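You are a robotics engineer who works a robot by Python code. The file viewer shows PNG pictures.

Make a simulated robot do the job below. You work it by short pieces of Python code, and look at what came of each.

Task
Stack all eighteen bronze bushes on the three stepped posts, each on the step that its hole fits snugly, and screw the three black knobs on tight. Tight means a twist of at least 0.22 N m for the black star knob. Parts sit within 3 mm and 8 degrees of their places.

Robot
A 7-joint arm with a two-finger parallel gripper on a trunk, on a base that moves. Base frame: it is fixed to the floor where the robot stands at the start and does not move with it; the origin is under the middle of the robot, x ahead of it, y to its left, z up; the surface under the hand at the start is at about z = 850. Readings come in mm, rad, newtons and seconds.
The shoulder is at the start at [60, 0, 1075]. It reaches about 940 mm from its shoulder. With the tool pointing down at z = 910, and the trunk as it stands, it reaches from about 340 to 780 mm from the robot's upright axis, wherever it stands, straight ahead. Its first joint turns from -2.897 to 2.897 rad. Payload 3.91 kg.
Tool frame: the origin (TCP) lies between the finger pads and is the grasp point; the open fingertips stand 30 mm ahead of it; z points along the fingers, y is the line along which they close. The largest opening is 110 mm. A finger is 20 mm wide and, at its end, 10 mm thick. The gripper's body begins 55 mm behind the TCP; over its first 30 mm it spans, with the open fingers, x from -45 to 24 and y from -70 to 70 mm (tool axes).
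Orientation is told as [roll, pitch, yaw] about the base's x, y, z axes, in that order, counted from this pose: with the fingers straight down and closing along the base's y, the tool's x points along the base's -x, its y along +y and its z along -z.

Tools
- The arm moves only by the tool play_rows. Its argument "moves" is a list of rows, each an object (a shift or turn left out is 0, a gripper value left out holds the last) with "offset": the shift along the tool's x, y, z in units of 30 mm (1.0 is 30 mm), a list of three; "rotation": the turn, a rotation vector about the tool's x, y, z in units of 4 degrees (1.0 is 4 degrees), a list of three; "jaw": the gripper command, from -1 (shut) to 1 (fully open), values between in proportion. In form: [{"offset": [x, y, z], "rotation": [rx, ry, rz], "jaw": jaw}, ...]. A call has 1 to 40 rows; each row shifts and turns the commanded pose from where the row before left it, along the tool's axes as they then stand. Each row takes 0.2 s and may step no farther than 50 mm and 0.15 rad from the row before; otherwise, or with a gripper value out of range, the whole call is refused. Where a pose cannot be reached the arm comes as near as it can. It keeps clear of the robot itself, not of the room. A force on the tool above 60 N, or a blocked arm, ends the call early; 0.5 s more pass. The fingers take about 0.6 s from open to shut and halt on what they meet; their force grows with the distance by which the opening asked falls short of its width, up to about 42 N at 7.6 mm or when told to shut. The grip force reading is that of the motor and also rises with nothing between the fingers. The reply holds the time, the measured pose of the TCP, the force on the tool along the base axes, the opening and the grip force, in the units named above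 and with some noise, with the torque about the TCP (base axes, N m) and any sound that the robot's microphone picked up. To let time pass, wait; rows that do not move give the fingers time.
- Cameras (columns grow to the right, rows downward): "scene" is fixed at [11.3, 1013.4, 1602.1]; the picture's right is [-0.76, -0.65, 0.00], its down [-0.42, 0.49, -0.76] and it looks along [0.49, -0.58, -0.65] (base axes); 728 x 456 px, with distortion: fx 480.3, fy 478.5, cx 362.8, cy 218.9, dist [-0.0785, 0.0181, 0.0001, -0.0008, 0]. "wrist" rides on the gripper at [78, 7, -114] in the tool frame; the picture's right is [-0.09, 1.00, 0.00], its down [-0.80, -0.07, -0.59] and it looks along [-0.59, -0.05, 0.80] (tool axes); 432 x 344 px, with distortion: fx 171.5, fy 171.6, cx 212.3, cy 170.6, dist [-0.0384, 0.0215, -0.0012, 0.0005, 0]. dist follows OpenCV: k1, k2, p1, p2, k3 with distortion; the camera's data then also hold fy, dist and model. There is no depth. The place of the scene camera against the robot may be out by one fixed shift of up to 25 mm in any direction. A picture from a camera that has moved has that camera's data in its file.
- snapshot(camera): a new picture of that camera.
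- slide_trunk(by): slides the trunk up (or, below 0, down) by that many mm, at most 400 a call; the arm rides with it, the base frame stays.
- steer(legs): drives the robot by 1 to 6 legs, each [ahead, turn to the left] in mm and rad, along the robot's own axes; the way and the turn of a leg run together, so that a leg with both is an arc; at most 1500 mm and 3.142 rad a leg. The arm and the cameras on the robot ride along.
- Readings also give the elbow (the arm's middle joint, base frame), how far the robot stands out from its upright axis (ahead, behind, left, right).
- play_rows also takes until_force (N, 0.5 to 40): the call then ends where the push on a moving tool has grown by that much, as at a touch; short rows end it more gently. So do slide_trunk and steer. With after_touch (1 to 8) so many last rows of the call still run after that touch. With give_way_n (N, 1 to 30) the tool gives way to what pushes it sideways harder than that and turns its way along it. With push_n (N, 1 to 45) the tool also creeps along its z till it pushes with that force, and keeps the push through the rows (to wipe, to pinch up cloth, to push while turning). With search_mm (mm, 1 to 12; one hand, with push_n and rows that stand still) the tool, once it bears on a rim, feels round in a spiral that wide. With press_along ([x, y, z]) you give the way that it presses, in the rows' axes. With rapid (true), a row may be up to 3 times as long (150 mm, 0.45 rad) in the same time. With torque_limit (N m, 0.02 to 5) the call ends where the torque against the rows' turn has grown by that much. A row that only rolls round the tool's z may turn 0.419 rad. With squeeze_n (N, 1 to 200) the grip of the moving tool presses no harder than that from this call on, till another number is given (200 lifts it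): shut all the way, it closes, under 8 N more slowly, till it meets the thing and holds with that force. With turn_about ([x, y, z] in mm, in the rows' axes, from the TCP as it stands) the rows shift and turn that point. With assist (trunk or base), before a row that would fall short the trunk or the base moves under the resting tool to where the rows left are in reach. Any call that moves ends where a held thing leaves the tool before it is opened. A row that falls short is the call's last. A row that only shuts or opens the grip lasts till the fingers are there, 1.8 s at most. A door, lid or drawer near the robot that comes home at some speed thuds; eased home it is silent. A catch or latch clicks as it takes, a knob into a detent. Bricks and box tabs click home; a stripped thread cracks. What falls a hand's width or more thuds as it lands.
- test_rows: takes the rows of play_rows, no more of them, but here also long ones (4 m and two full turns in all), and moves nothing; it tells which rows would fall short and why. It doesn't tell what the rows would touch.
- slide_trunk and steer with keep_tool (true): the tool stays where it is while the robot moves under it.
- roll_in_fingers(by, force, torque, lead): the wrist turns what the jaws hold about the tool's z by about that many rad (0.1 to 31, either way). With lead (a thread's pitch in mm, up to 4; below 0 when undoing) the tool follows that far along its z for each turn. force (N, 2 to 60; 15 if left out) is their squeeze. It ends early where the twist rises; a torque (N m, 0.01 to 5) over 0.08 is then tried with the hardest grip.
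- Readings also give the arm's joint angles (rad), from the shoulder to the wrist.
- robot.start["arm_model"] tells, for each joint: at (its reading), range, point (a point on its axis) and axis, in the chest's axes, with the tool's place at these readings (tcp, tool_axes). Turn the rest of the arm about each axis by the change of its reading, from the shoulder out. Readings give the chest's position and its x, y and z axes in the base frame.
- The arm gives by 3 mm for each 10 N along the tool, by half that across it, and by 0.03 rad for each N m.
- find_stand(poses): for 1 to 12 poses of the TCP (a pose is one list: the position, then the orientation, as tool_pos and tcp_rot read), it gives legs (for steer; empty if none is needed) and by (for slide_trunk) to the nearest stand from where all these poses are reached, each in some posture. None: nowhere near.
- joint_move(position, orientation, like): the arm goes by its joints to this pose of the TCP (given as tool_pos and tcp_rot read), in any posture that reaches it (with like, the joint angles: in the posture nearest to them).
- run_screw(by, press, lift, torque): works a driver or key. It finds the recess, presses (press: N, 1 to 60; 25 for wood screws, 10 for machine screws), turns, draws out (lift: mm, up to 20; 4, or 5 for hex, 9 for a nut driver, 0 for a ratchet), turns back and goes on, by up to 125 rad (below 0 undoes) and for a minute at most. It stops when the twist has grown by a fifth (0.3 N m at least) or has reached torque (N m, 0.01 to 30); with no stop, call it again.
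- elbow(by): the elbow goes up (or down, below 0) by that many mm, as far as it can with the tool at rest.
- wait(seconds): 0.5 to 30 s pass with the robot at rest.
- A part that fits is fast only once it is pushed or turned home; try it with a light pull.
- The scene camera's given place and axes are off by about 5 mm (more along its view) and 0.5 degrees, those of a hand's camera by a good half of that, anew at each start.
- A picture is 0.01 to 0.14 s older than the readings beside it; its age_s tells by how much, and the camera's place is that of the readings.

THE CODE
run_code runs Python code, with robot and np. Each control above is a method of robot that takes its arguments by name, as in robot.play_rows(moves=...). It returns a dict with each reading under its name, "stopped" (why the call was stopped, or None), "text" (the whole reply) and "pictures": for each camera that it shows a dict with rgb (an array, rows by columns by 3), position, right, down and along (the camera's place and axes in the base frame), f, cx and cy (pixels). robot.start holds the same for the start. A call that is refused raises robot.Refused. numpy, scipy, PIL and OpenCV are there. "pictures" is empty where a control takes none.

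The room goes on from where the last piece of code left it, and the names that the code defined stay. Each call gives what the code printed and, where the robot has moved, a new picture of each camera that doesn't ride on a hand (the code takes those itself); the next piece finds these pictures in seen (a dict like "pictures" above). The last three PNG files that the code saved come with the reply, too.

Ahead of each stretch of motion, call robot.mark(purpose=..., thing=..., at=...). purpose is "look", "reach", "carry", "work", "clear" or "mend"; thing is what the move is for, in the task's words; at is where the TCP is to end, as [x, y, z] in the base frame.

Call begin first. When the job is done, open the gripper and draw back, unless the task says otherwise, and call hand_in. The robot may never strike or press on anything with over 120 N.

Request:
begin()

```text
The code runs in /workdir/runs/start0.
time: 0.0
tool_pos: [480.0, 19.6, 1215.6]
tcp_rot: [0.001, -0.002, 0.0]
contact_force: [0.0, -0.1, 0.3]
ft_torque: [0.0, -0.01, -0.03]
opening: 109.8
gripper_force: 0.0
joint angles: [-0.145, 0.086, -0.108, 1.676, 0.009, 1.381, 0.035]
elbow: [129.7, 2.2, 1451.7]
trunk travel left (down, up): [-520.0, 90.0]
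robot x, y, heading: [-1.2, 3.8, -0.001]
stands out: [526.0, 250.0, 269.0, 258.0]
chest position: [0.3, 0.7, 1075.9]
chest axes: [[1.0, 0.0, 0.0], [0.0, 1.0, -0.0001], [0.0, 0.0001, 1.0]]
at 0 s; pictures: scene
```

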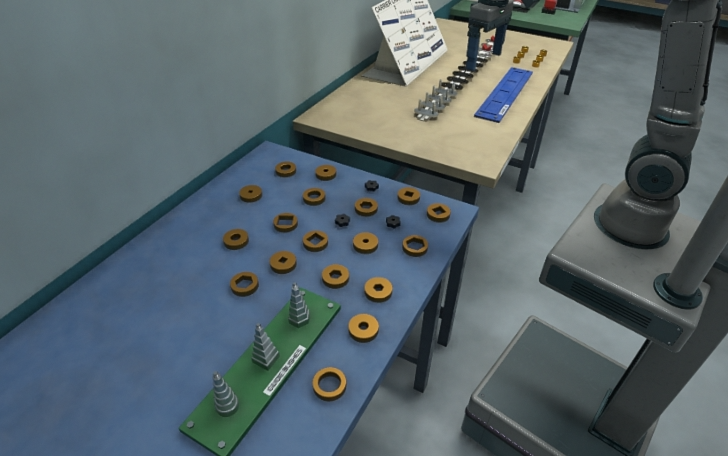

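```python
import cv2, json
from PIL import Image
s=robot.start
for k,v in s.items():
    if k!='pictures': print(k, v if k!='text' else '')
for n,p in s['pictures'].items():
    print(n,{k:(v if k!='rgb' else v.shape) for k,v in p.items()})
w=robot.snapshot(camera='wrist')
print(w.keys())
p=w['pictures']['wrist']; print({k:(v if k!='rgb' else v.shape) for k,v in p.items()})
def up(rgb,f,name,box=None):
    if box: rgb=rgb[box[1]:box[3],box[0]:box[2]]
    Image.fromarray(cv2.resize(np.ascontiguousarray(rgb),None,fx=f,fy=f,interpolation=cv2.INTER_CUBIC)).save(name)
up(p['rgb'],3,'w.png')
up(s['pictures']['scene']['rgb'],4,'s.png',(160,140,480,456))
```

```text
stopped None
text 
time 0.0
tool_pos [480.0, 19.6, 1215.6]
tcp_rot [0.001, -0.002, 0.0]
contact_force [0.0, -0.1, 0.3]
ft_torque [0.0, -0.01, -0.03]
opening 109.8
gripper_force 0.0
joint angles [-0.145, 0.086, -0.108, 1.676, 0.009, 1.381, 0.035]
elbow [129.7, 2.2, 1451.7]
trunk travel left (down, up) [-520.0, 90.0]
robot x, y, heading [-1.2, 3.8, -0.001]
stands out [526.0, 250.0, 269.0, 258.0]
chest position [0.3, 0.7, 1075.9]
chest axes [[1.0, 0.0, 0.0], [0.0, 1.0, -0.0001], [0.0, 0.0001, 1.0]]
arm_model {'at': [-0.14486, 0.08622, -0.10786, 1.67604, 0.00942, 1.37968, 0.0356], 'range': [[-2.86234, 2.86234], [-1.46608, 2.05949], [-2.56563, 2.56563], [0.03491, 2.56563], [-2.86234, 2.86234], [-2.00713, 2.00713], [-3.00197, 3.00197]], 'point': [[60.0, -0.1, -159.9], [60.0, -0.1, 0.1], [69.7, 1.3, 113.6], [130.0, 6.0, 375.4], [247.0, 10.5, 391.3], [480.6, 18.8, 346.1], [480.6, 18.8, 276.1]], 'axis': [[0.0, 0.0001, -1.0], [-0.1443, 0.9895, 0.0001], [0.0853, 0.0124, 0.9963], [-0.0374, 0.9993, -0.0092], [0.9812, 0.035, -0.1898], [-0.0356, 0.9994, 0.0001], [0.0001, 0.0001, -1.0]], 'slides': [False, False, False, False, False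, False, False], 'tcp': [480.6, 18.8, 141.1], 'tool_axes': [[-1.0, 0.0, -0.0001], [0.0, 1.0, 0.0001], [0.0001, 0.0001, -1.0]]}
scene {'position': array([  11.3, 1013.4, 1602.1]), 'right': array([-0.7613, -0.6484,  0.    ]), 'down': array([-0.4194,  0.4924, -0.7627]), 'along': array([ 0.4945, -0.5806, -0.6468]), 'f': 480.3, 'cx': 362.8, 'cy': 218.9, 'fy': 478.5, 'dist': array([-0.0785,  0.0181,  0.0001, -0.0008,  0.    ]), 'model': 'radial', 'age_s': 0.078, 'rgb': (456, 728, 3)}
wrist {'position': array([ 402.1,   27.5, 1328.9]), 'right': array([ 0.0851,  0.9964, -0.0012]), 'down': array([ 0.8012, -0.0677,  0.5946]), 'along': array([ 0.5923, -0.0516, -0.804 ]), 'f': 171.5, 'cx': 212.3, 'cy': 170.6, 'fy': 171.6, 'dist': array([-0.0384,  0.0215, -0.0012,  0.0005,  0.    ]), 'model': 'radial', 'age_s': 0.093, 'rgb': (344, 432, 3)}
dict_keys(['stopped', 'text', 'taken', 'pictures'])
{'position': array([ 402.1,   27.5, 1328.9]), 'right': array([ 0.0851,  0.9964, -0.0012]), 'down': array([ 0.8012, -0.0677,  0.5946]), 'along': array([ 0.5923, -0.0516, -0.804 ]), 'f': 171.5, 'cx': 212.3, 'cy': 170.6, 'fy': 171.6, 'dist': array([-0.0384,  0.0215, -0.0012,  0.0005,  0.    ]), 'model': 'radial', 'age_s': 0.093, 'rgb': (344, 432, 3)}
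at 0 s; pictures: w.png, s.png
```

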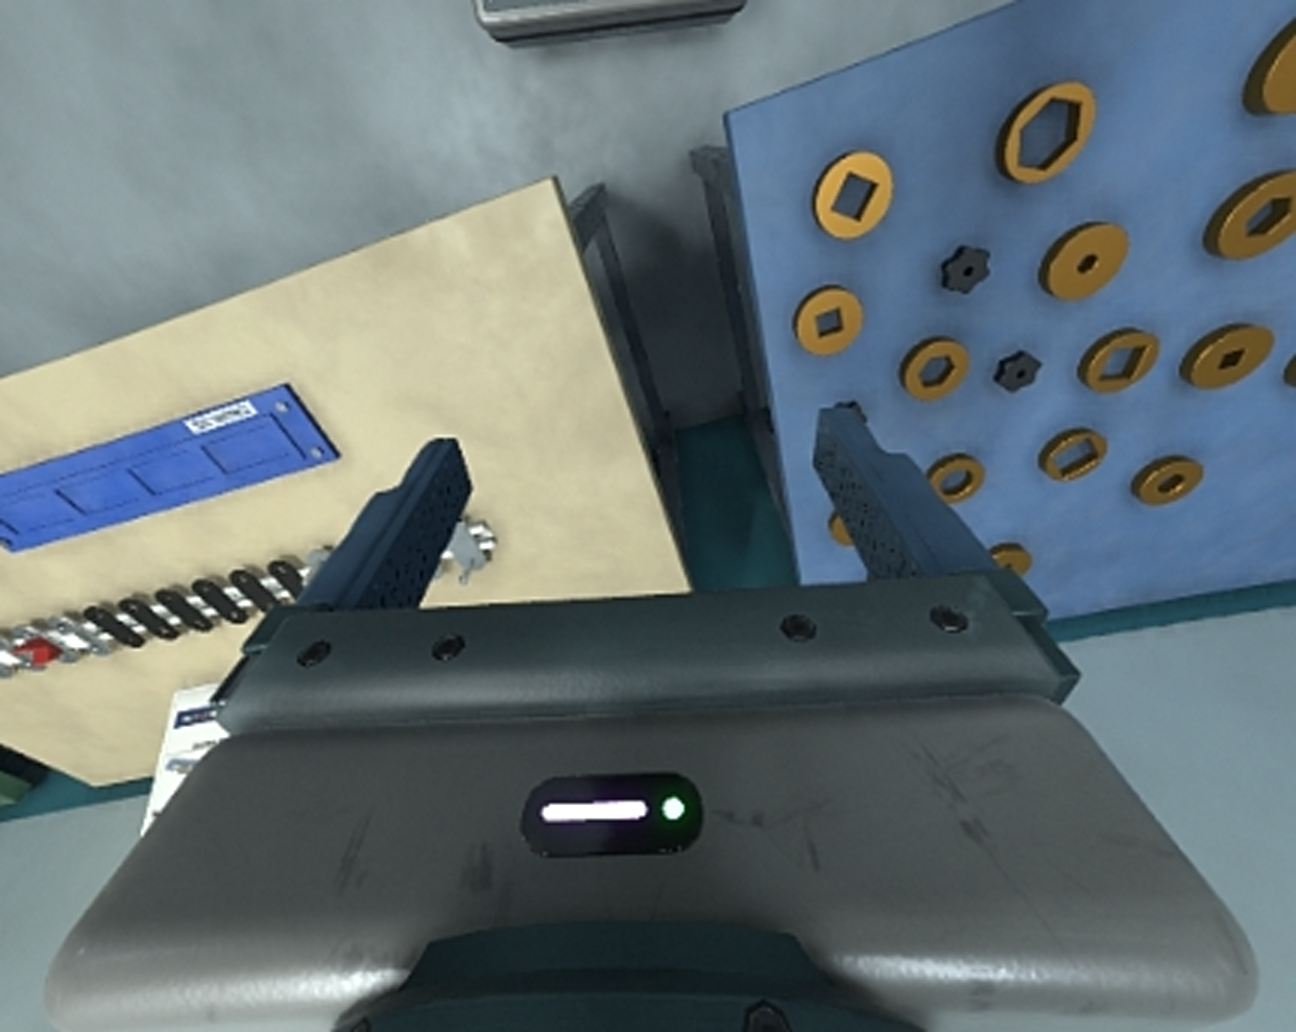

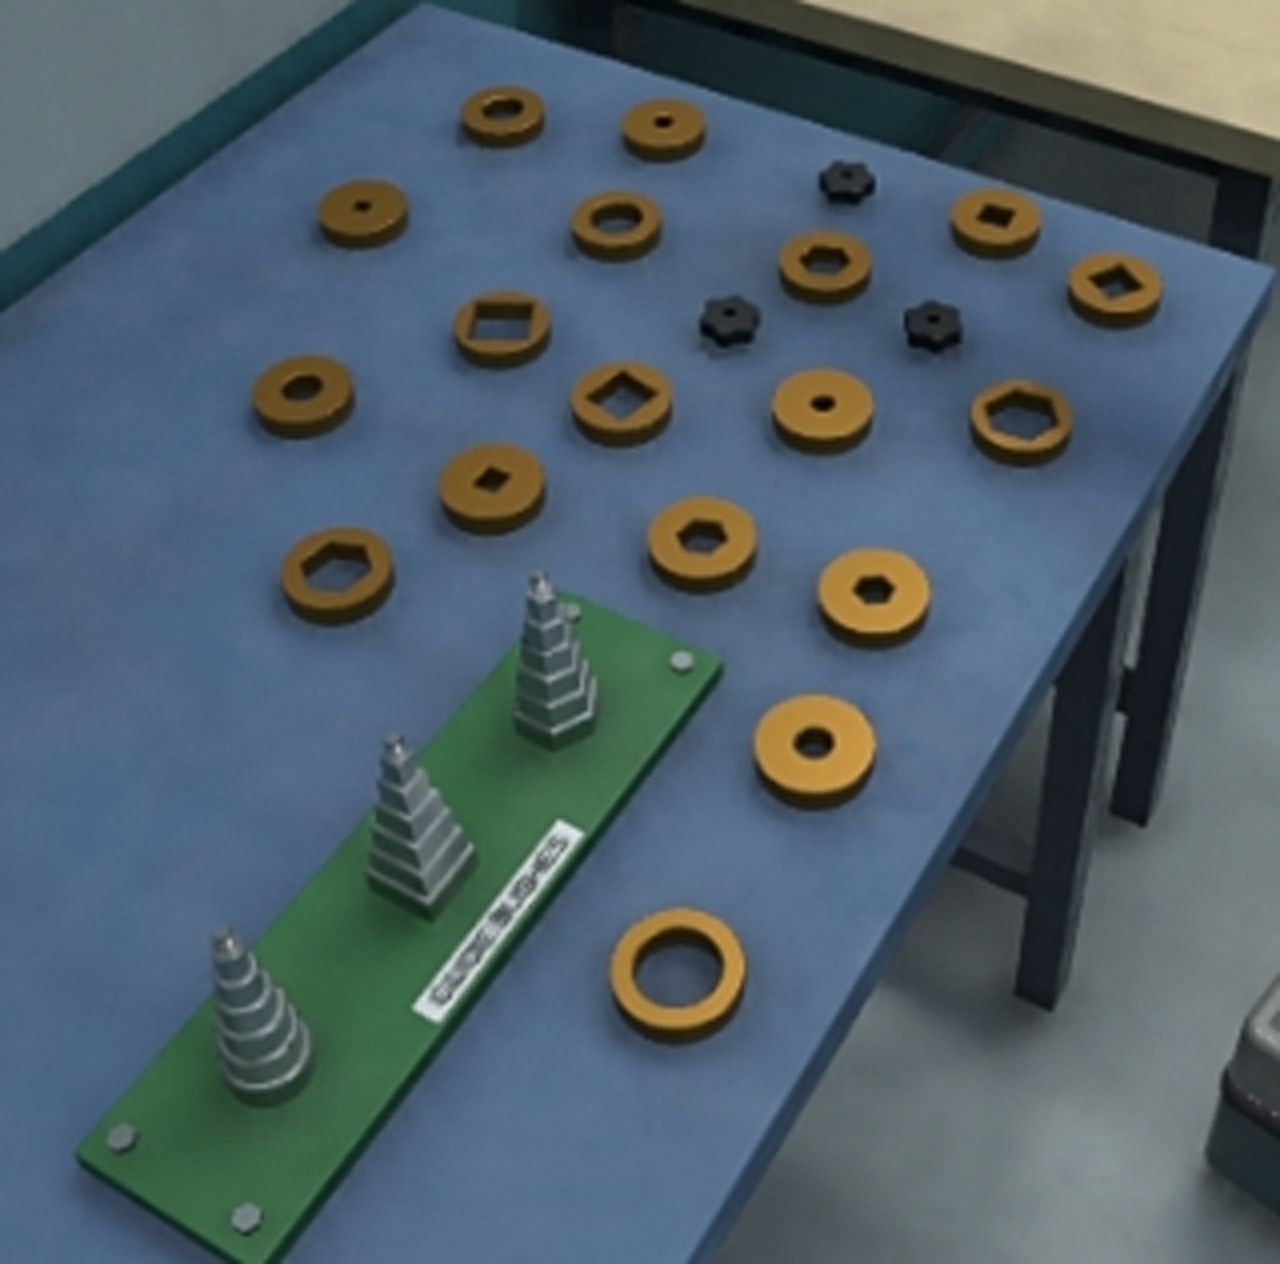

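```python
from scipy.spatial.transform import Rotation as Rot
from scipy.optimize import least_squares
import time, pickle
def K(p): return np.array([[p['f'],0,p['cx']],[0,p['fy'],p['cy']],[0,0,1.]])
def RC(p):
    M=np.array([p['right'],p['down'],p['along']]); u,_,vt=np.linalg.svd(M); return u@vt
def proj(p,X):
    X=np.atleast_2d(np.asarray(X,float)); c=(X-p['position'])@RC(p).T
    x=c[:,0]/c[:,2]; y=c[:,1]/c[:,2]; k1,k2,p1,p2,k3=p['dist']; r2=x*x+y*y
    d=1+k1*r2+k2*r2*r2+k3*r2**3
    xd=x*d+2*p1*x*y+p2*(r2+2*x*x); yd=y*d+p1*(r2+2*y*y)+2*p2*x*y
    return np.stack([p['f']*xd+p['cx'],p['fy']*yd+p['cy']],1)
def ray(p,uv):
    uv=np.atleast_2d(np.asarray(uv,float))
    n=cv2.undistortPointsIter(uv.reshape(-1,1,2),K(p),np.asarray(p['dist'],float),None,None,(cv2.TERM_CRITERIA_COUNT|cv2.TERM_CRITERIA_EPS,60,1e-9)).reshape(-1,2)
    d=np.c_[n,np.ones(len(n))]@RC(p); return d/np.linalg.norm(d,axis=1)[:,None]
def onz(p,uv,z):
    d=ray(p,uv); t=(z-p['position'][2])/d[:,2]; return p['position']+d*t[:,None]
def tri(pairs):
    A=np.zeros((3,3));b=np.zeros(3)
    for p,uv in pairs:
        d=ray(p,uv)[0]; M=np.eye(3)-np.outer(d,d); A+=M; b+=M@p['position']
    X=np.linalg.solve(A,b)
    return X,[np.linalg.norm(np.cross(X-p['position'],ray(p,uv)[0])) for p,uv in pairs]
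def avg(cam,n=8):
    ps=[robot.snapshot(camera=cam)['pictures'][cam] for i in range(n)]
    p=dict(ps[0]); p['img']=np.mean([q['rgb'].astype(np.float32) for q in ps],0); p['rgb']=np.clip(p['img']+.5,0,255).astype(np.uint8)
    for k in ['position','right','down','along']: p[k]=np.mean([q[k] for q in ps],0)
    p['sd']=np.std([q['position'] for q in ps],0); p['noise']=np.std([q['rgb'].astype(np.float32) for q in ps],0).mean()
    return p
t=time.time()
S0=avg('scene',12); W0=avg('wrist',12); print(time.time()-t, S0['noise'],W0['noise'],W0['sd'])
print(robot.snapshot(camera='wrist')['text'], robot.snapshot(camera='wrist')['taken'])
np.set_printoptions(precision=2,suppress=True,linewidth=160)
def sc(u,v): return [(u+.5)/4-.5+160,(v+.5)/4-.5+140]
def wr(u,v): return [(u+.5)/3-.5,(v+.5)/3-.5]
for a,b in [((1114,283),(855,195)),((996,216),(830,321)),((825,260),(937,369)),((1021,415),(1050,131)),((823,403),(1088,261)),((622,396),(1122,360)),((492,479),(1231,356)),((502,322),(1075,454)),((303,388),(1171,480)),((1274,268),(727,114))]:
    print(tri([(S0,sc(*a)),(W0,wr(*b))]))
up(S0['rgb'],8,'s.png',(170,270,350,456))
up(S0['rgb'],6,'s2.png',(215,150,460,310))
```

```text
81.26660466194153 0.7164285 4.803742 [5.68434189e-14 0.00000000e+00 2.27373675e-13]
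taken 
(array([457.92, 197.09, 854.8 ]), [np.float64(4.3897595908290095), np.float64(4.389759590829077)])
(array([554.83, 189.69, 854.5 ]), [np.float64(3.228806094957195), np.float64(3.228806094957143)])
(array([607.68, 297.75, 856.31]), [np.float64(3.017656558367652), np.float64(3.01765655836793)])
(array([429.72, 333.73, 857.67]), [np.float64(5.007663119395966), np.float64(5.00766311939585)])
(array([521.82, 400.14, 858.51]), [np.float64(3.7888716439060874), np.float64(3.788871643906048)])
(array([613.12, 470.26, 858.22]), [np.float64(3.56681512439202), np.float64(3.5668151243919985)])
(array([617.87, 565.36, 860.43]), [np.float64(3.650640227897518), np.float64(3.650640227897437)])
(array([715.17, 469.93, 857.44]), [np.float64(2.9882636521038113), np.float64(2.9882636521036816)])
(array([756.56, 586.29, 860.14]), [np.float64(2.865494729373921), np.float64(2.8654947293739763)])
(array([398.55,  97.54, 837.48]), [np.float64(5.108949561835634), np.float64(5.1089495618355265)])
at 0 s; pictures: s.png, s2.png
```

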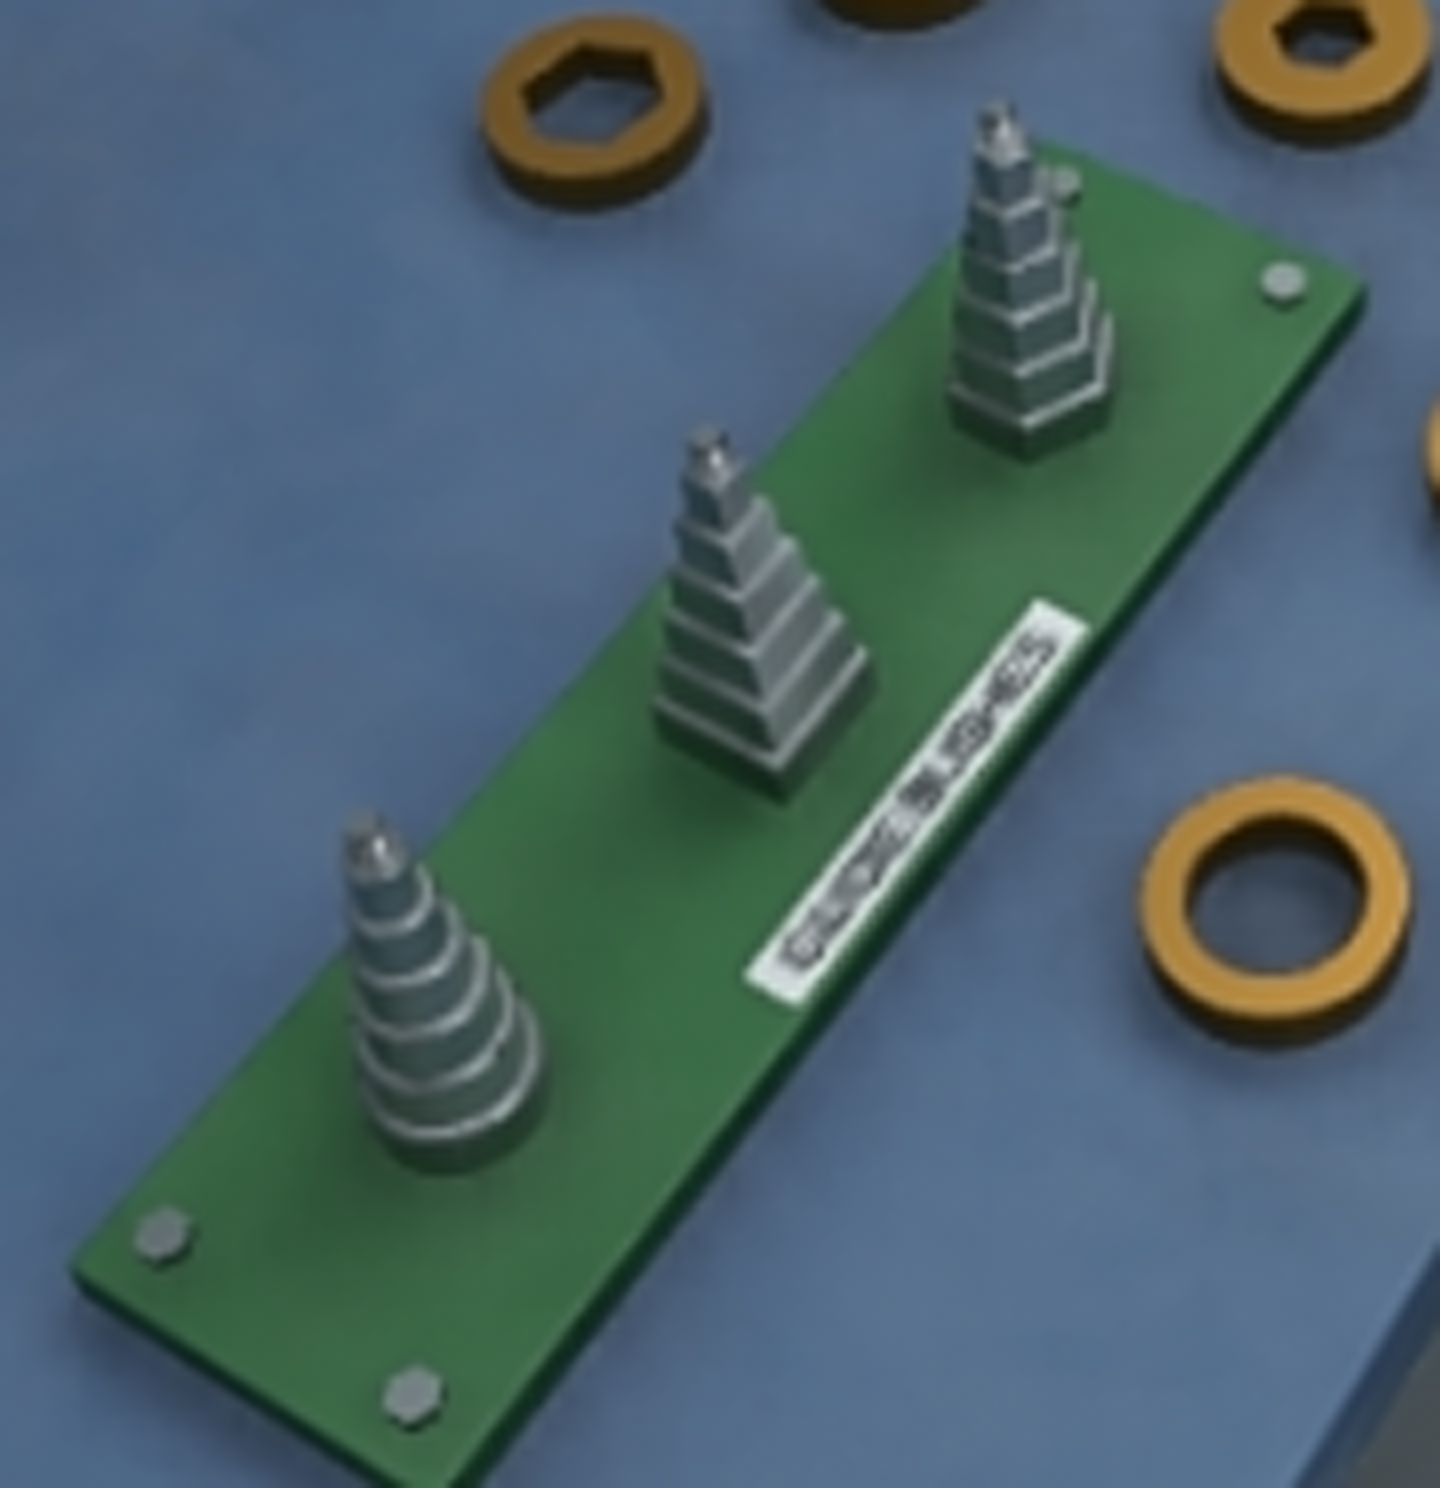

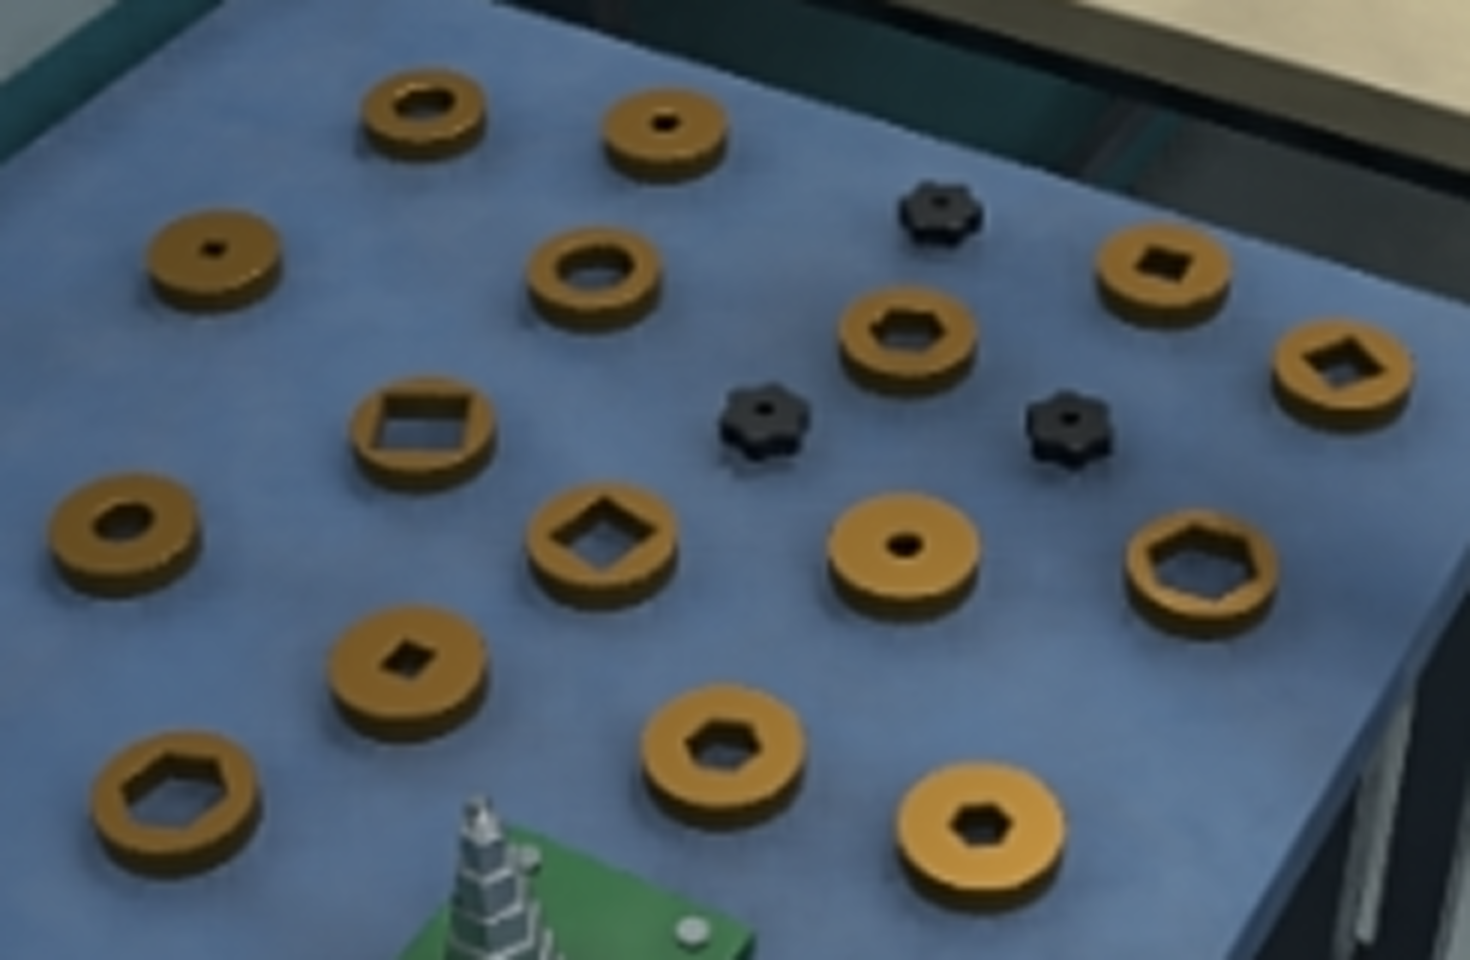

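```python
def rect(p,z,x0,x1,y0,y1,res=0.5,key='rgb'):
    xs=np.arange(x1,x0,-res); ys=np.arange(y1,y0,-res)
    Y,X=np.meshgrid(ys,xs); P=np.stack([X.ravel(),Y.ravel(),np.full(X.size,z)],1)
    uv=proj(p,P).astype(np.float32)
    c=(P-p['position'])@RC(p).T
    bad=(c[:,2]<=1)|(np.hypot(c[:,0],c[:,1])>1.8*c[:,2]); uv[bad]=-100
    return cv2.remap(p[key],uv[:,0].reshape(X.shape),uv[:,1].reshape(X.shape),cv2.INTER_CUBIC)
def grid(im,x0,x1,y0,y1,res,step=100):
    im=np.ascontiguousarray(im)
    for x in range(int(np.ceil(x0/step)*step),int(x1),step):
        r=int(round((x1-x)/res)); cv2.line(im,(0,r),(im.shape[1],r),(255,255,255),1); cv2.putText(im,str(x),(2,r-2),0,.5,(255,255,0),1)
    for y in range(int(np.ceil(y0/step)*step),int(y1),step):
        c=int(round((y1-y)/res)); cv2.line(im,(c,0),(c,im.shape[0]),(255,255,255),1); cv2.putText(im,str(y),(c+2,14),0,.5,(255,255,0),1)
    return im
B=(150,1100,50,1100)
Image.fromarray(grid(rect(S0,860,*B,res=.75),*B,.75)).save('s.png')
Image.fromarray(grid(rect(W0,860,*B,res=.75),*B,.75)).save('w.png')
```

```text
at 0 s; pictures: s.png, w.png
```

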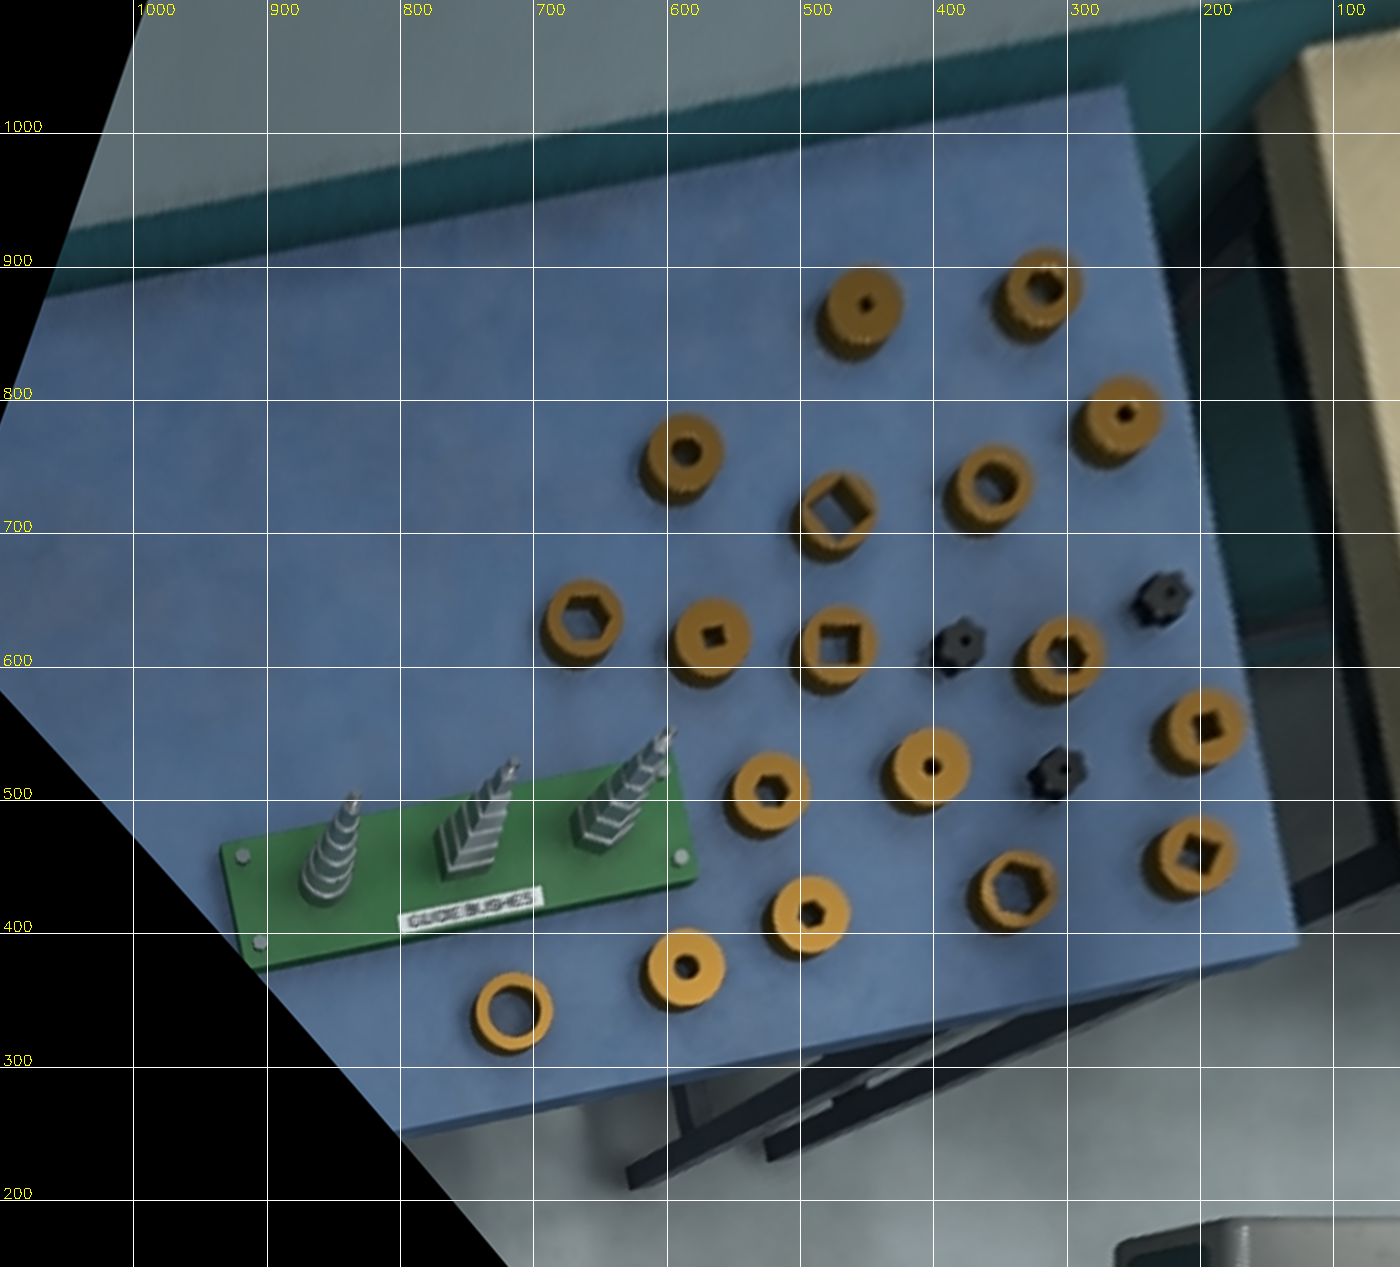

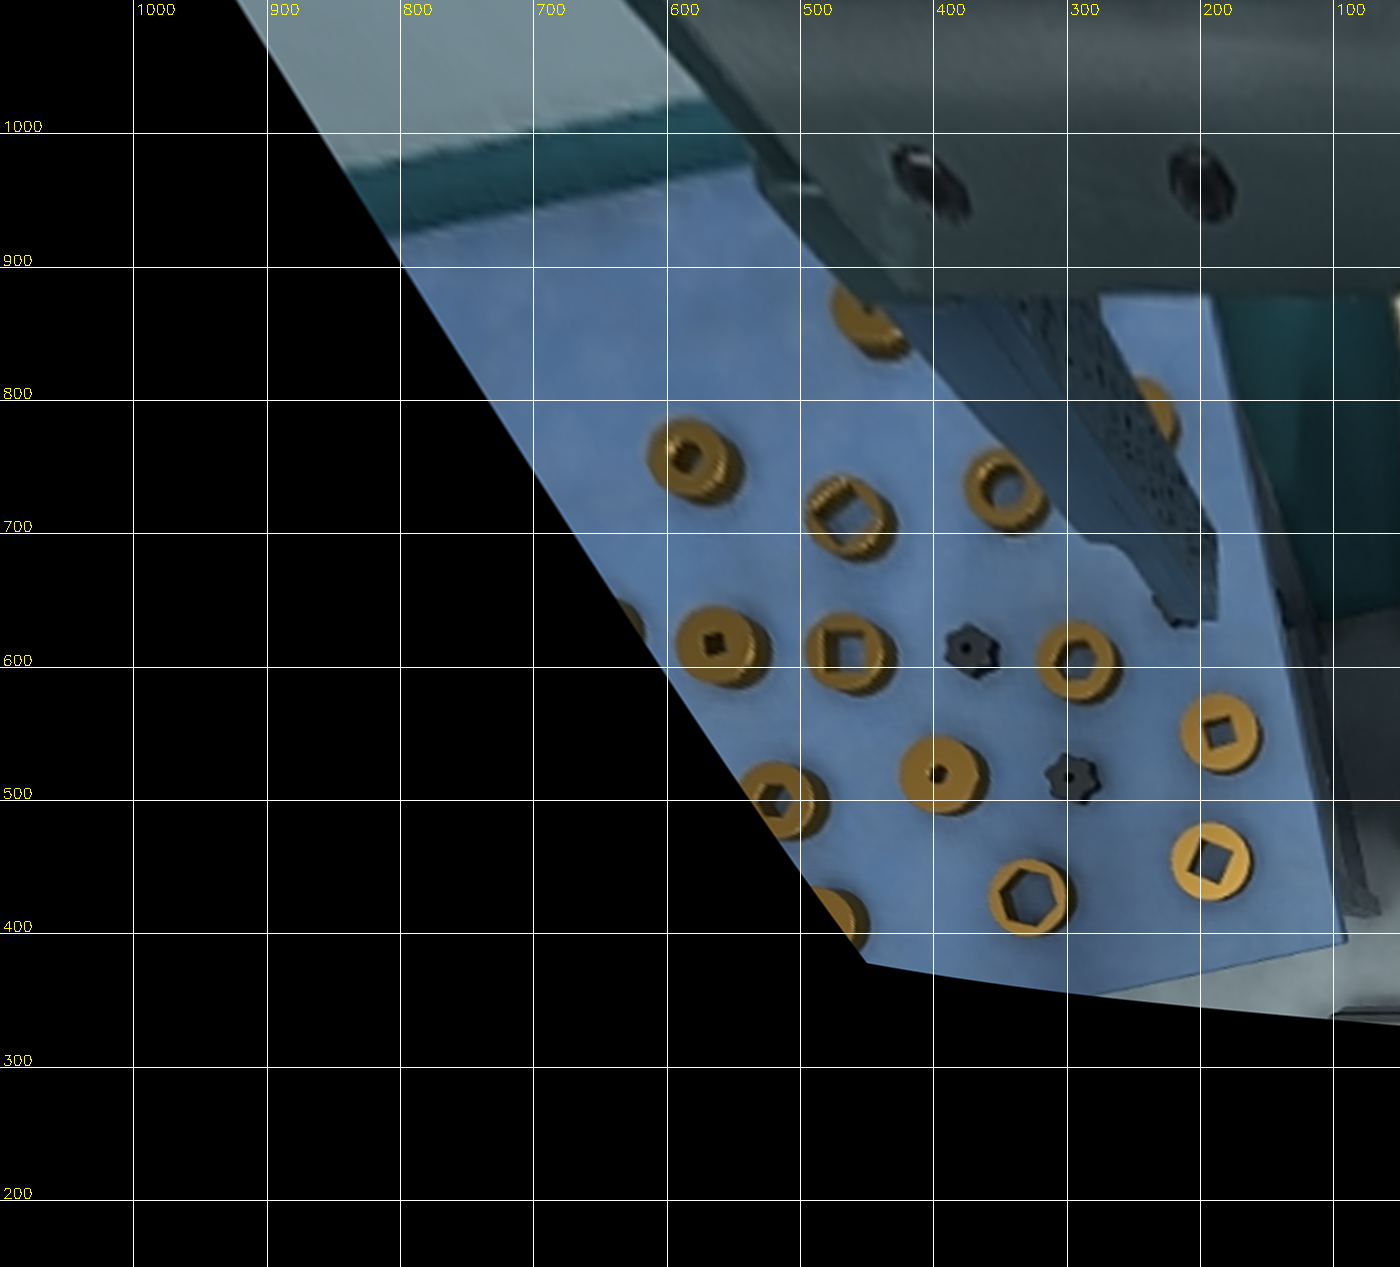

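```python
import os; print(os.cpu_count())
SS=4
class Patch:
    def __init__(s,p,pts,margin=4,sigma=0.6,mask=None):
        uv=proj(p,pts); H,W=p['rgb'].shape[:2]
        s.u0=max(int(np.floor(uv[:,0].min()-margin-2)),0); s.u1=min(int(np.ceil(uv[:,0].max()+margin+3)),W)
        s.v0=max(int(np.floor(uv[:,1].min()-margin-2)),0); s.v1=min(int(np.ceil(uv[:,1].max()+margin+3)),H)
        s.h=s.v1-s.v0; s.w=s.u1-s.u0; s.p=p; s.sigma=sigma
        rs=np.random.RandomState(0)
        U,V=np.meshgrid(np.arange(s.w*SS),np.arange(s.h*SS))
        U=(U+rs.rand(*U.shape))/SS-.5+s.u0; V=(V+rs.rand(*V.shape))/SS-.5+s.v0
        s.d=ray(p,np.c_[U.ravel(),V.ravel()]); s.o=np.array(p['position'],float)
        s.img=(p['img'] if 'img' in p else p['rgb'].astype(np.float32))[s.v0:s.v1,s.u0:s.u1]
        m=np.zeros((s.h,s.w),np.uint8); cv2.fillConvexPoly(m,cv2.convexHull(np.round(uv-[s.u0,s.v0]).astype(np.int32)),1)
        m=cv2.dilate(m,cv2.getStructuringElement(cv2.MORPH_ELLIPSE,(2*margin+1,2*margin+1)))>0
        if mask is not None: m&=mask[s.v0:s.v1,s.u0:s.u1]
        s.m=m; s.y=s.img[m]
        s.sl=(s.d[:,:2]/s.d[:,2:3]).astype(np.float32)
    def down(s,a):
        a=a.reshape(s.h*SS,s.w*SS).astype(np.float32)
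        a=cv2.GaussianBlur(a,(0,0),s.sigma*SS)
        return cv2.resize(a,(s.w,s.h),interpolation=cv2.INTER_AREA)[s.m]
    def resid(s,basis,keep=False,w=None):
        A=np.stack([s.down(b) for b in basis],1).astype(float)
        Aw=A if w is None else A*w[:,None]
        c=np.linalg.solve(Aw.T@A+1e-3*np.eye(A.shape[1]),Aw.T@s.y); f=A@c
        if keep: s.fit=np.zeros_like(s.img); s.fit[s.m]=f
        return f-s.y
    def at(s,z,c): return (s.o[:2]-c).astype(np.float32)+s.sl*np.float32(z-s.o[2])
    def show(s,f=6):
        a=np.hstack([s.img,s.fit,np.where(s.m[...,None],128+2*(s.img-s.fit),0)]); return cv2.resize(np.clip(a,0,255).astype(np.uint8),None,fx=f,fy=f,interpolation=cv2.INTER_CUBIC)
def normals(n,th): a=th+np.arange(n)*2*np.pi/n; return np.stack([np.cos(a),np.sin(a)],1).astype(np.float32)
def span(a,b,n,r,th):
    """segment a->b (t 0..1) against a convex section; returns t_in,t_out,angle of the face in, out"""
    d=b-a
    if n==0:
        A=(d*d).sum(1)+1e-12;Bq=(a*d).sum(1);C=(a*a).sum(1)-r*r; D=Bq*Bq-A*C; q=np.sqrt(np.maximum(D,0))
        ti=(-Bq-q)/A; to=(-Bq+q)/A; pi=a+d*ti[:,None]; po=a+d*to[:,None]
        return np.where(D>0,ti,1e9),np.where(D>0,to,-1e9),np.arctan2(pi[:,1],pi[:,0]),np.arctan2(po[:,1],po[:,0])
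    N=normals(n,th); an=N@a.T-r; dn=N@d.T; dn=np.where(np.abs(dn)<1e-9,1e-9,dn); t=-an/dn
    Ti=np.where(dn<0,t,-1e9); To=np.where(dn>0,t,1e9)
    return Ti.max(0),To.min(0),Ti.argmax(0),To.argmin(0)
def angb(m,ang,n,k=2):
    if n==0: return [m]+[m*f(j*ang) for j in range(1,k+1) for f in (np.cos,np.sin)]
    return [m*(ang==j) for j in range(n)]
def bush_basis(P,c,zt,T,Ro,n,r,th,ab=None):
    a,b=(P.at(zt,c),P.at(zt-T,c)) if ab is None else ab
    ti,to,ai,_=span(a,b,0,Ro,0); hi,ho,_,ao=span(a,b,n,r,th)
    ino=(ti<=0)&(to>=0); inh=(hi<=0)&(ho>=0)
    top=(ino&~inh)*1.; wall=((ti>0)&(ti<1))*1.; iw=(inh&(ho<1))*1.; thr=(inh&(ho>=1))*1.; bg=1-top-wall-iw-thr
    rb=np.hypot(*b.T)
    return [top,top*a[:,0]/Ro,top*a[:,1]/Ro,thr,bg,bg*b[:,0]/Ro,bg*b[:,1]/Ro,bg*np.exp(-np.maximum(rb-Ro,0)/8)]+angb(wall,ai,0,1)+angb(iw,ao,n,1)
def gn(fun,x0,h,it=8,rob=12.,verbose=False,prior=None):
    """fun(x,keep,w)-> list of (n,3) residuals"""
    x=np.array(x0,float); h=np.array(h,float); idx=np.nonzero(h)[0]; w=None
    for k in range(it):
        r=fun(x,False,w); w=[1/(1+(q**2).mean(1)/rob**2) for q in r]; sw=np.repeat(np.sqrt(np.concatenate(w)),3)
        r0=np.concatenate(fun(x,False,w)).ravel()*sw; J=[]
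        for i in idx:
            e=np.zeros(len(x)); e[i]=h[i]
            J.append((np.concatenate(fun(x+e,False,w))-np.concatenate(fun(x-e,False,w))).ravel()*sw/2)
        J=np.array(J).T; Hh=J.T@J; dx=-np.linalg.solve(Hh+1e-6*np.trace(Hh)/len(idx)*np.eye(len(idx)),J.T@r0)
        dx*=min(1,8/np.abs(dx).max()); x[idx]+=dx*h[idx]
        if verbose: print(x,np.sqrt((r0**2).mean()))
        if np.abs(dx).max()<.06: break
    r=np.concatenate(fun(x,True,w)); return x,float(np.sqrt((r**2).mean()))
def ringpts(c,R,zs): 
    a=np.linspace(0,2*np.pi,32,endpoint=False); return np.vstack([np.c_[c[0]+R*np.cos(a),c[1]+R*np.sin(a),np.full(32,z)] for z in zs])
def fit_bush(p,c,zt,n,r,th=None,T=13,Ro=29,free='cRTr',mask=None,sigma=.6,it=10):
    P=Patch(p,ringpts(c,Ro,[zt,zt-T]),3,sigma,mask)
    fun=lambda x,keep,w:[P.resid(bush_basis(P,x[:2],zt,x[3],x[2],n,x[4],x[5]),keep,None if w is None else w[0])]
    if n and th is None:
        ths=np.linspace(0,2*np.pi/n,10,endpoint=False); th=ths[np.argmin([(fun(np.array([*c,Ro,T,r,t]),0,None)[0]**2).mean() for t in ths])]
    s=np.linalg.norm(p['position']-[*c,zt])/p['f']*.25
    x,e=gn(fun,[*c,Ro,T,r,th or 0],[s,s,s*('R' in free),s*('T' in free),s*('r' in free),(s/r*1.5 if n else 0)],it)
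    return x,e,P
init={'R1':(342,715,0,19),'R2':(735,353,0,16.5),'R3':(885,317,0,14),'R4':(762,586,0,11.5),'R5':(375,586,0,9),'R6':(525,400,0,6.5),
'Q1':(717,470,4,18),'Q2':(617,470,4,15.5),'Q3':(460,200,4,13),'Q4':(555,195,4,10.5),'Q5':(623,565,4,8),'Q6':(872,450,4,5.5),
'H1':(433,335,6,21),'H2':(637,661,6,18),'H3':(609,300,6,15),'H4':(507,520,6,12),'H5':(415,492,6,9),'H6':(790,255,6,6.5)}
FS={};ims=[]
t=time.time()
for k,(x,y,n,r) in init.items():
    X,e,P=fit_bush(S0,(x,y),860,n,r); FS[k]=X; print(k,X[:5],round(np.degrees(X[5]),1),round(e,2))
    im=P.show(4); o=np.zeros((190,560,3),np.uint8); o[:im.shape[0],:im.shape[1]]=im[:190,:560]; ims.append(o)
for k in ['R6','H6','Q6','R3']:
    for n in (0,4,6):
        X,e,P=fit_bush(S0,FS[k][:2],860,n,FS[k][4],T=FS[k][3],Ro=FS[k][2]); print(k,n,X,e)
print(time.time()-t)
Image.fromarray(np.hstack([np.vstack(ims[i*6:i*6+6]) for i in range(3)])).save('s.png')
```

```text
2
R1 [342.18 714.47  28.66  13.94  19.62] 0.0 7.08
R2 [737.75 354.02  28.56  12.85  16.45] 0.0 5.0
R3 [884.86 317.04  28.77  12.52  13.65] 0.0 6.57
R4 [761.25 586.03  28.7   12.93  11.2 ] 0.0 5.1
R5 [375.08 585.44  28.73  13.72   9.42] 0.0 5.75
R6 [525.49 401.46  28.68  13.22   6.38] 0.0 5.88
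Q1 [717.85 470.99  28.71  12.91  17.81] 39.1 4.82
Q2 [616.98 470.65  28.79  13.09  15.15] 0.2 5.29
Q3 [459.51 201.85  28.64  13.09  12.77] 67.3 4.64
Q4 [555.09 195.17  28.41  13.74  10.07] 16.0 11.61
Q5 [622.66 565.41  28.65  13.34   7.57] 12.1 4.64
Q6 [871.6  451.53  28.67  12.47   5.05] 36.3 4.45
H1 [433.68 335.81  28.47  13.03  19.06] 48.4 5.71
H2 [636.92 661.71  28.63  12.88  16.59] 1.6 4.67
H3 [608.62 300.77  28.72  12.91  14.08] 3.9 4.77
H4 [507.   521.69  28.74  12.89  11.8 ] 61.2 5.09
H5 [414.57 491.89  28.67  13.11   9.4 ] 14.1 6.05
H6 [789.77 256.87  28.51  13.37   5.27] 3.0 4.71
R6 0 [525.51 401.49  28.68  13.3    6.38   0.  ] 5.893614961060395
R6 4 [525.53 401.48  28.68  13.33   5.89   0.64] 6.204506991061737
R6 6 [525.52 401.54  28.65  13.31   6.11   0.8 ] 5.961250227235959
H6 0 [789.75 256.9   28.46  13.45   5.64   0.  ] 4.735773350123789
H6 4 [789.72 256.98  28.44  13.4    5.45   0.8 ] 4.881899267866799
H6 6 [789.69 256.95  28.44  13.36   5.47   0.22] 4.721843134711961
Q6 0 [871.56 451.49  28.71  12.42   5.08   0.  ] 4.448626812785092
Q6 4 [871.63 451.48  28.7   12.48   4.78   0.26] 4.49490425219434
Q6 6 [871.61 451.48  28.72  12.46   4.82   0.19] 4.461756880497002
R3 0 [884.9  317.06  28.76  12.44  13.69   0.  ] 6.539814418061381
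R3 4 [884.86 317.19  28.74  12.42  12.53   0.75] 7.416921025137824
R3 6 [884.97 317.17  28.74  12.45  12.88   0.23] 6.625208077581563
9.662217617034912
at 0 s; pictures: s.png
```

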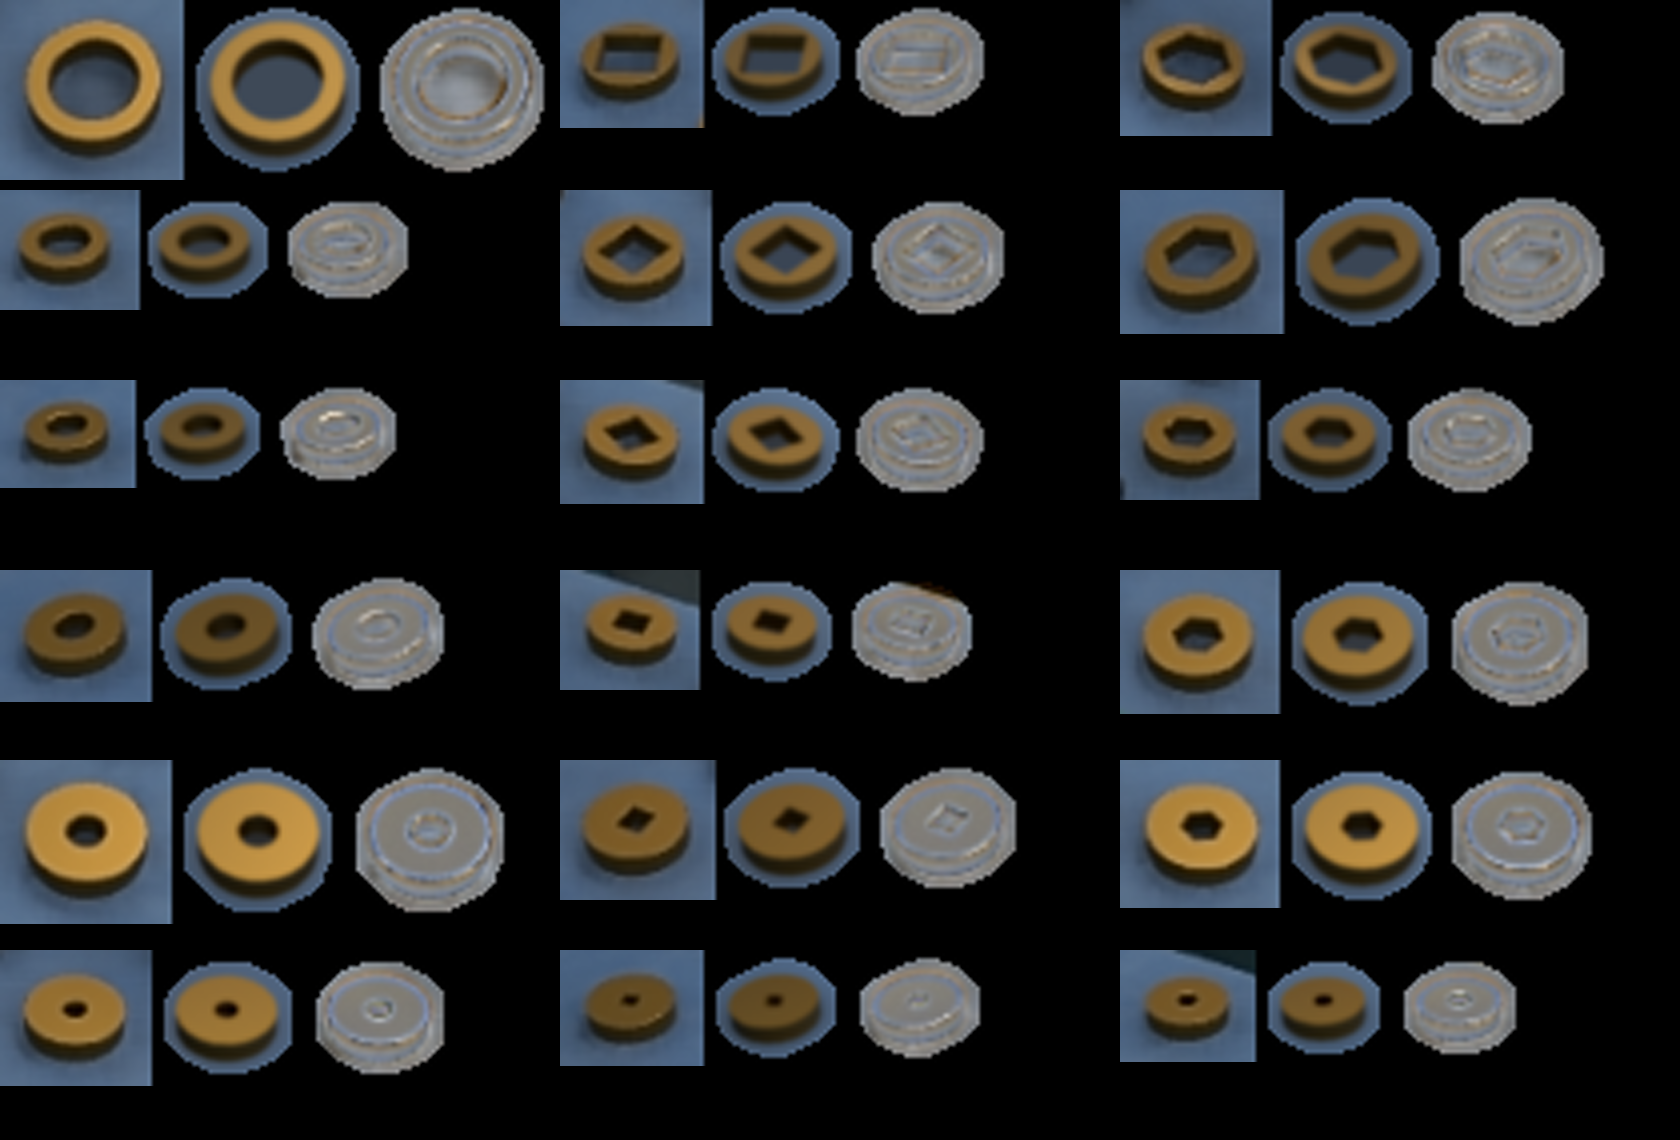

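```python
MY=np.array([[.299,.587,.114],[.5,-.4187,-.0813],[-.1687,-.3313,.5]])
def _down(s,a):
    a=a.reshape(s.h*SS,s.w*SS).astype(np.float32)
    a=cv2.resize(cv2.GaussianBlur(a,(0,0),s.sigma*SS),(s.w,s.h),interpolation=cv2.INTER_AREA)
    b=cv2.GaussianBlur(a,(0,0),s.csig)
    return ((1+s.sharp)*a-s.sharp*b)[s.m], b[s.m]
def _resid(s,basis,keep=False,w=None):
    AB=np.array([s.down(b) for b in basis],float); y=s.y@MY.T; f=np.zeros_like(y)
    for j,cols in ((0,[0]),(1,[1,2])):
        A=AB[:,j].T; Aw=A if w is None else A*w[:,None]
        f[:,cols]=A@np.linalg.solve(Aw.T@A+1e-3*np.eye(A.shape[1]),Aw.T@y[:,cols])
    if keep: s.fit=np.zeros_like(s.img); s.fit[s.m]=f@np.linalg.inv(MY).T
    return (f-y)*[1.5,1,1]
Patch.down=_down; Patch.resid=_resid; Patch.csig=1.0; Patch.sharp=0.
for name,p,c in (('S',S0,FS['Q3'][:2]),('W',W0,(454,192))):
  for sg in (.2,.35,.5,.65):
    o=[]
    for sh in (0,.3,.6,1.):
        Patch.sharp=sh
        X,e,P=fit_bush(p,c,860,4,13,FS['Q3'][5],sigma=sg,free='cRr'); o.append((round(e,2),round(X[2],2),round(X[4],2)))
    print(name,sg,np.array(o).tolist())
```

```text
S 0.2 [[3.3, 28.69, 12.75], [3.99, 28.71, 12.77], [4.71, 28.7, 12.81], [5.68, 28.67, 12.84]]
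S 0.35 [[2.94, 28.67, 12.73], [3.25, 28.7, 12.72], [3.7, 28.73, 12.74], [4.46, 28.74, 12.76]]
S 0.5 [[3.04, 28.65, 12.74], [2.97, 28.67, 12.73], [3.13, 28.71, 12.71], [3.54, 28.74, 12.71]]
S 0.65 [[3.59, 28.62, 12.78], [3.33, 28.67, 12.72], [3.21, 28.7, 12.7], [3.26, 28.73, 12.69]]
W 0.2 [[4.35, 29.03, 13.33], [4.67, 29.01, 13.3], [5.24, 29.0, 13.34], [6.4, 28.98, 13.34]]
W 0.35 [[4.61, 29.05, 13.32], [4.02, 29.03, 13.33], [4.1, 29.02, 13.34], [4.75, 28.99, 13.34]]
W 0.5 [[5.49, 29.07, 13.27], [4.69, 29.06, 13.3], [4.29, 29.04, 13.31], [4.09, 29.03, 13.34]]
W 0.65 [[6.99, 29.1, 13.22], [6.09, 29.09, 13.23], [5.44, 29.08, 13.25], [4.94, 29.06, 13.29]]
at 0 s; pictures: none, as the robot has not moved
```

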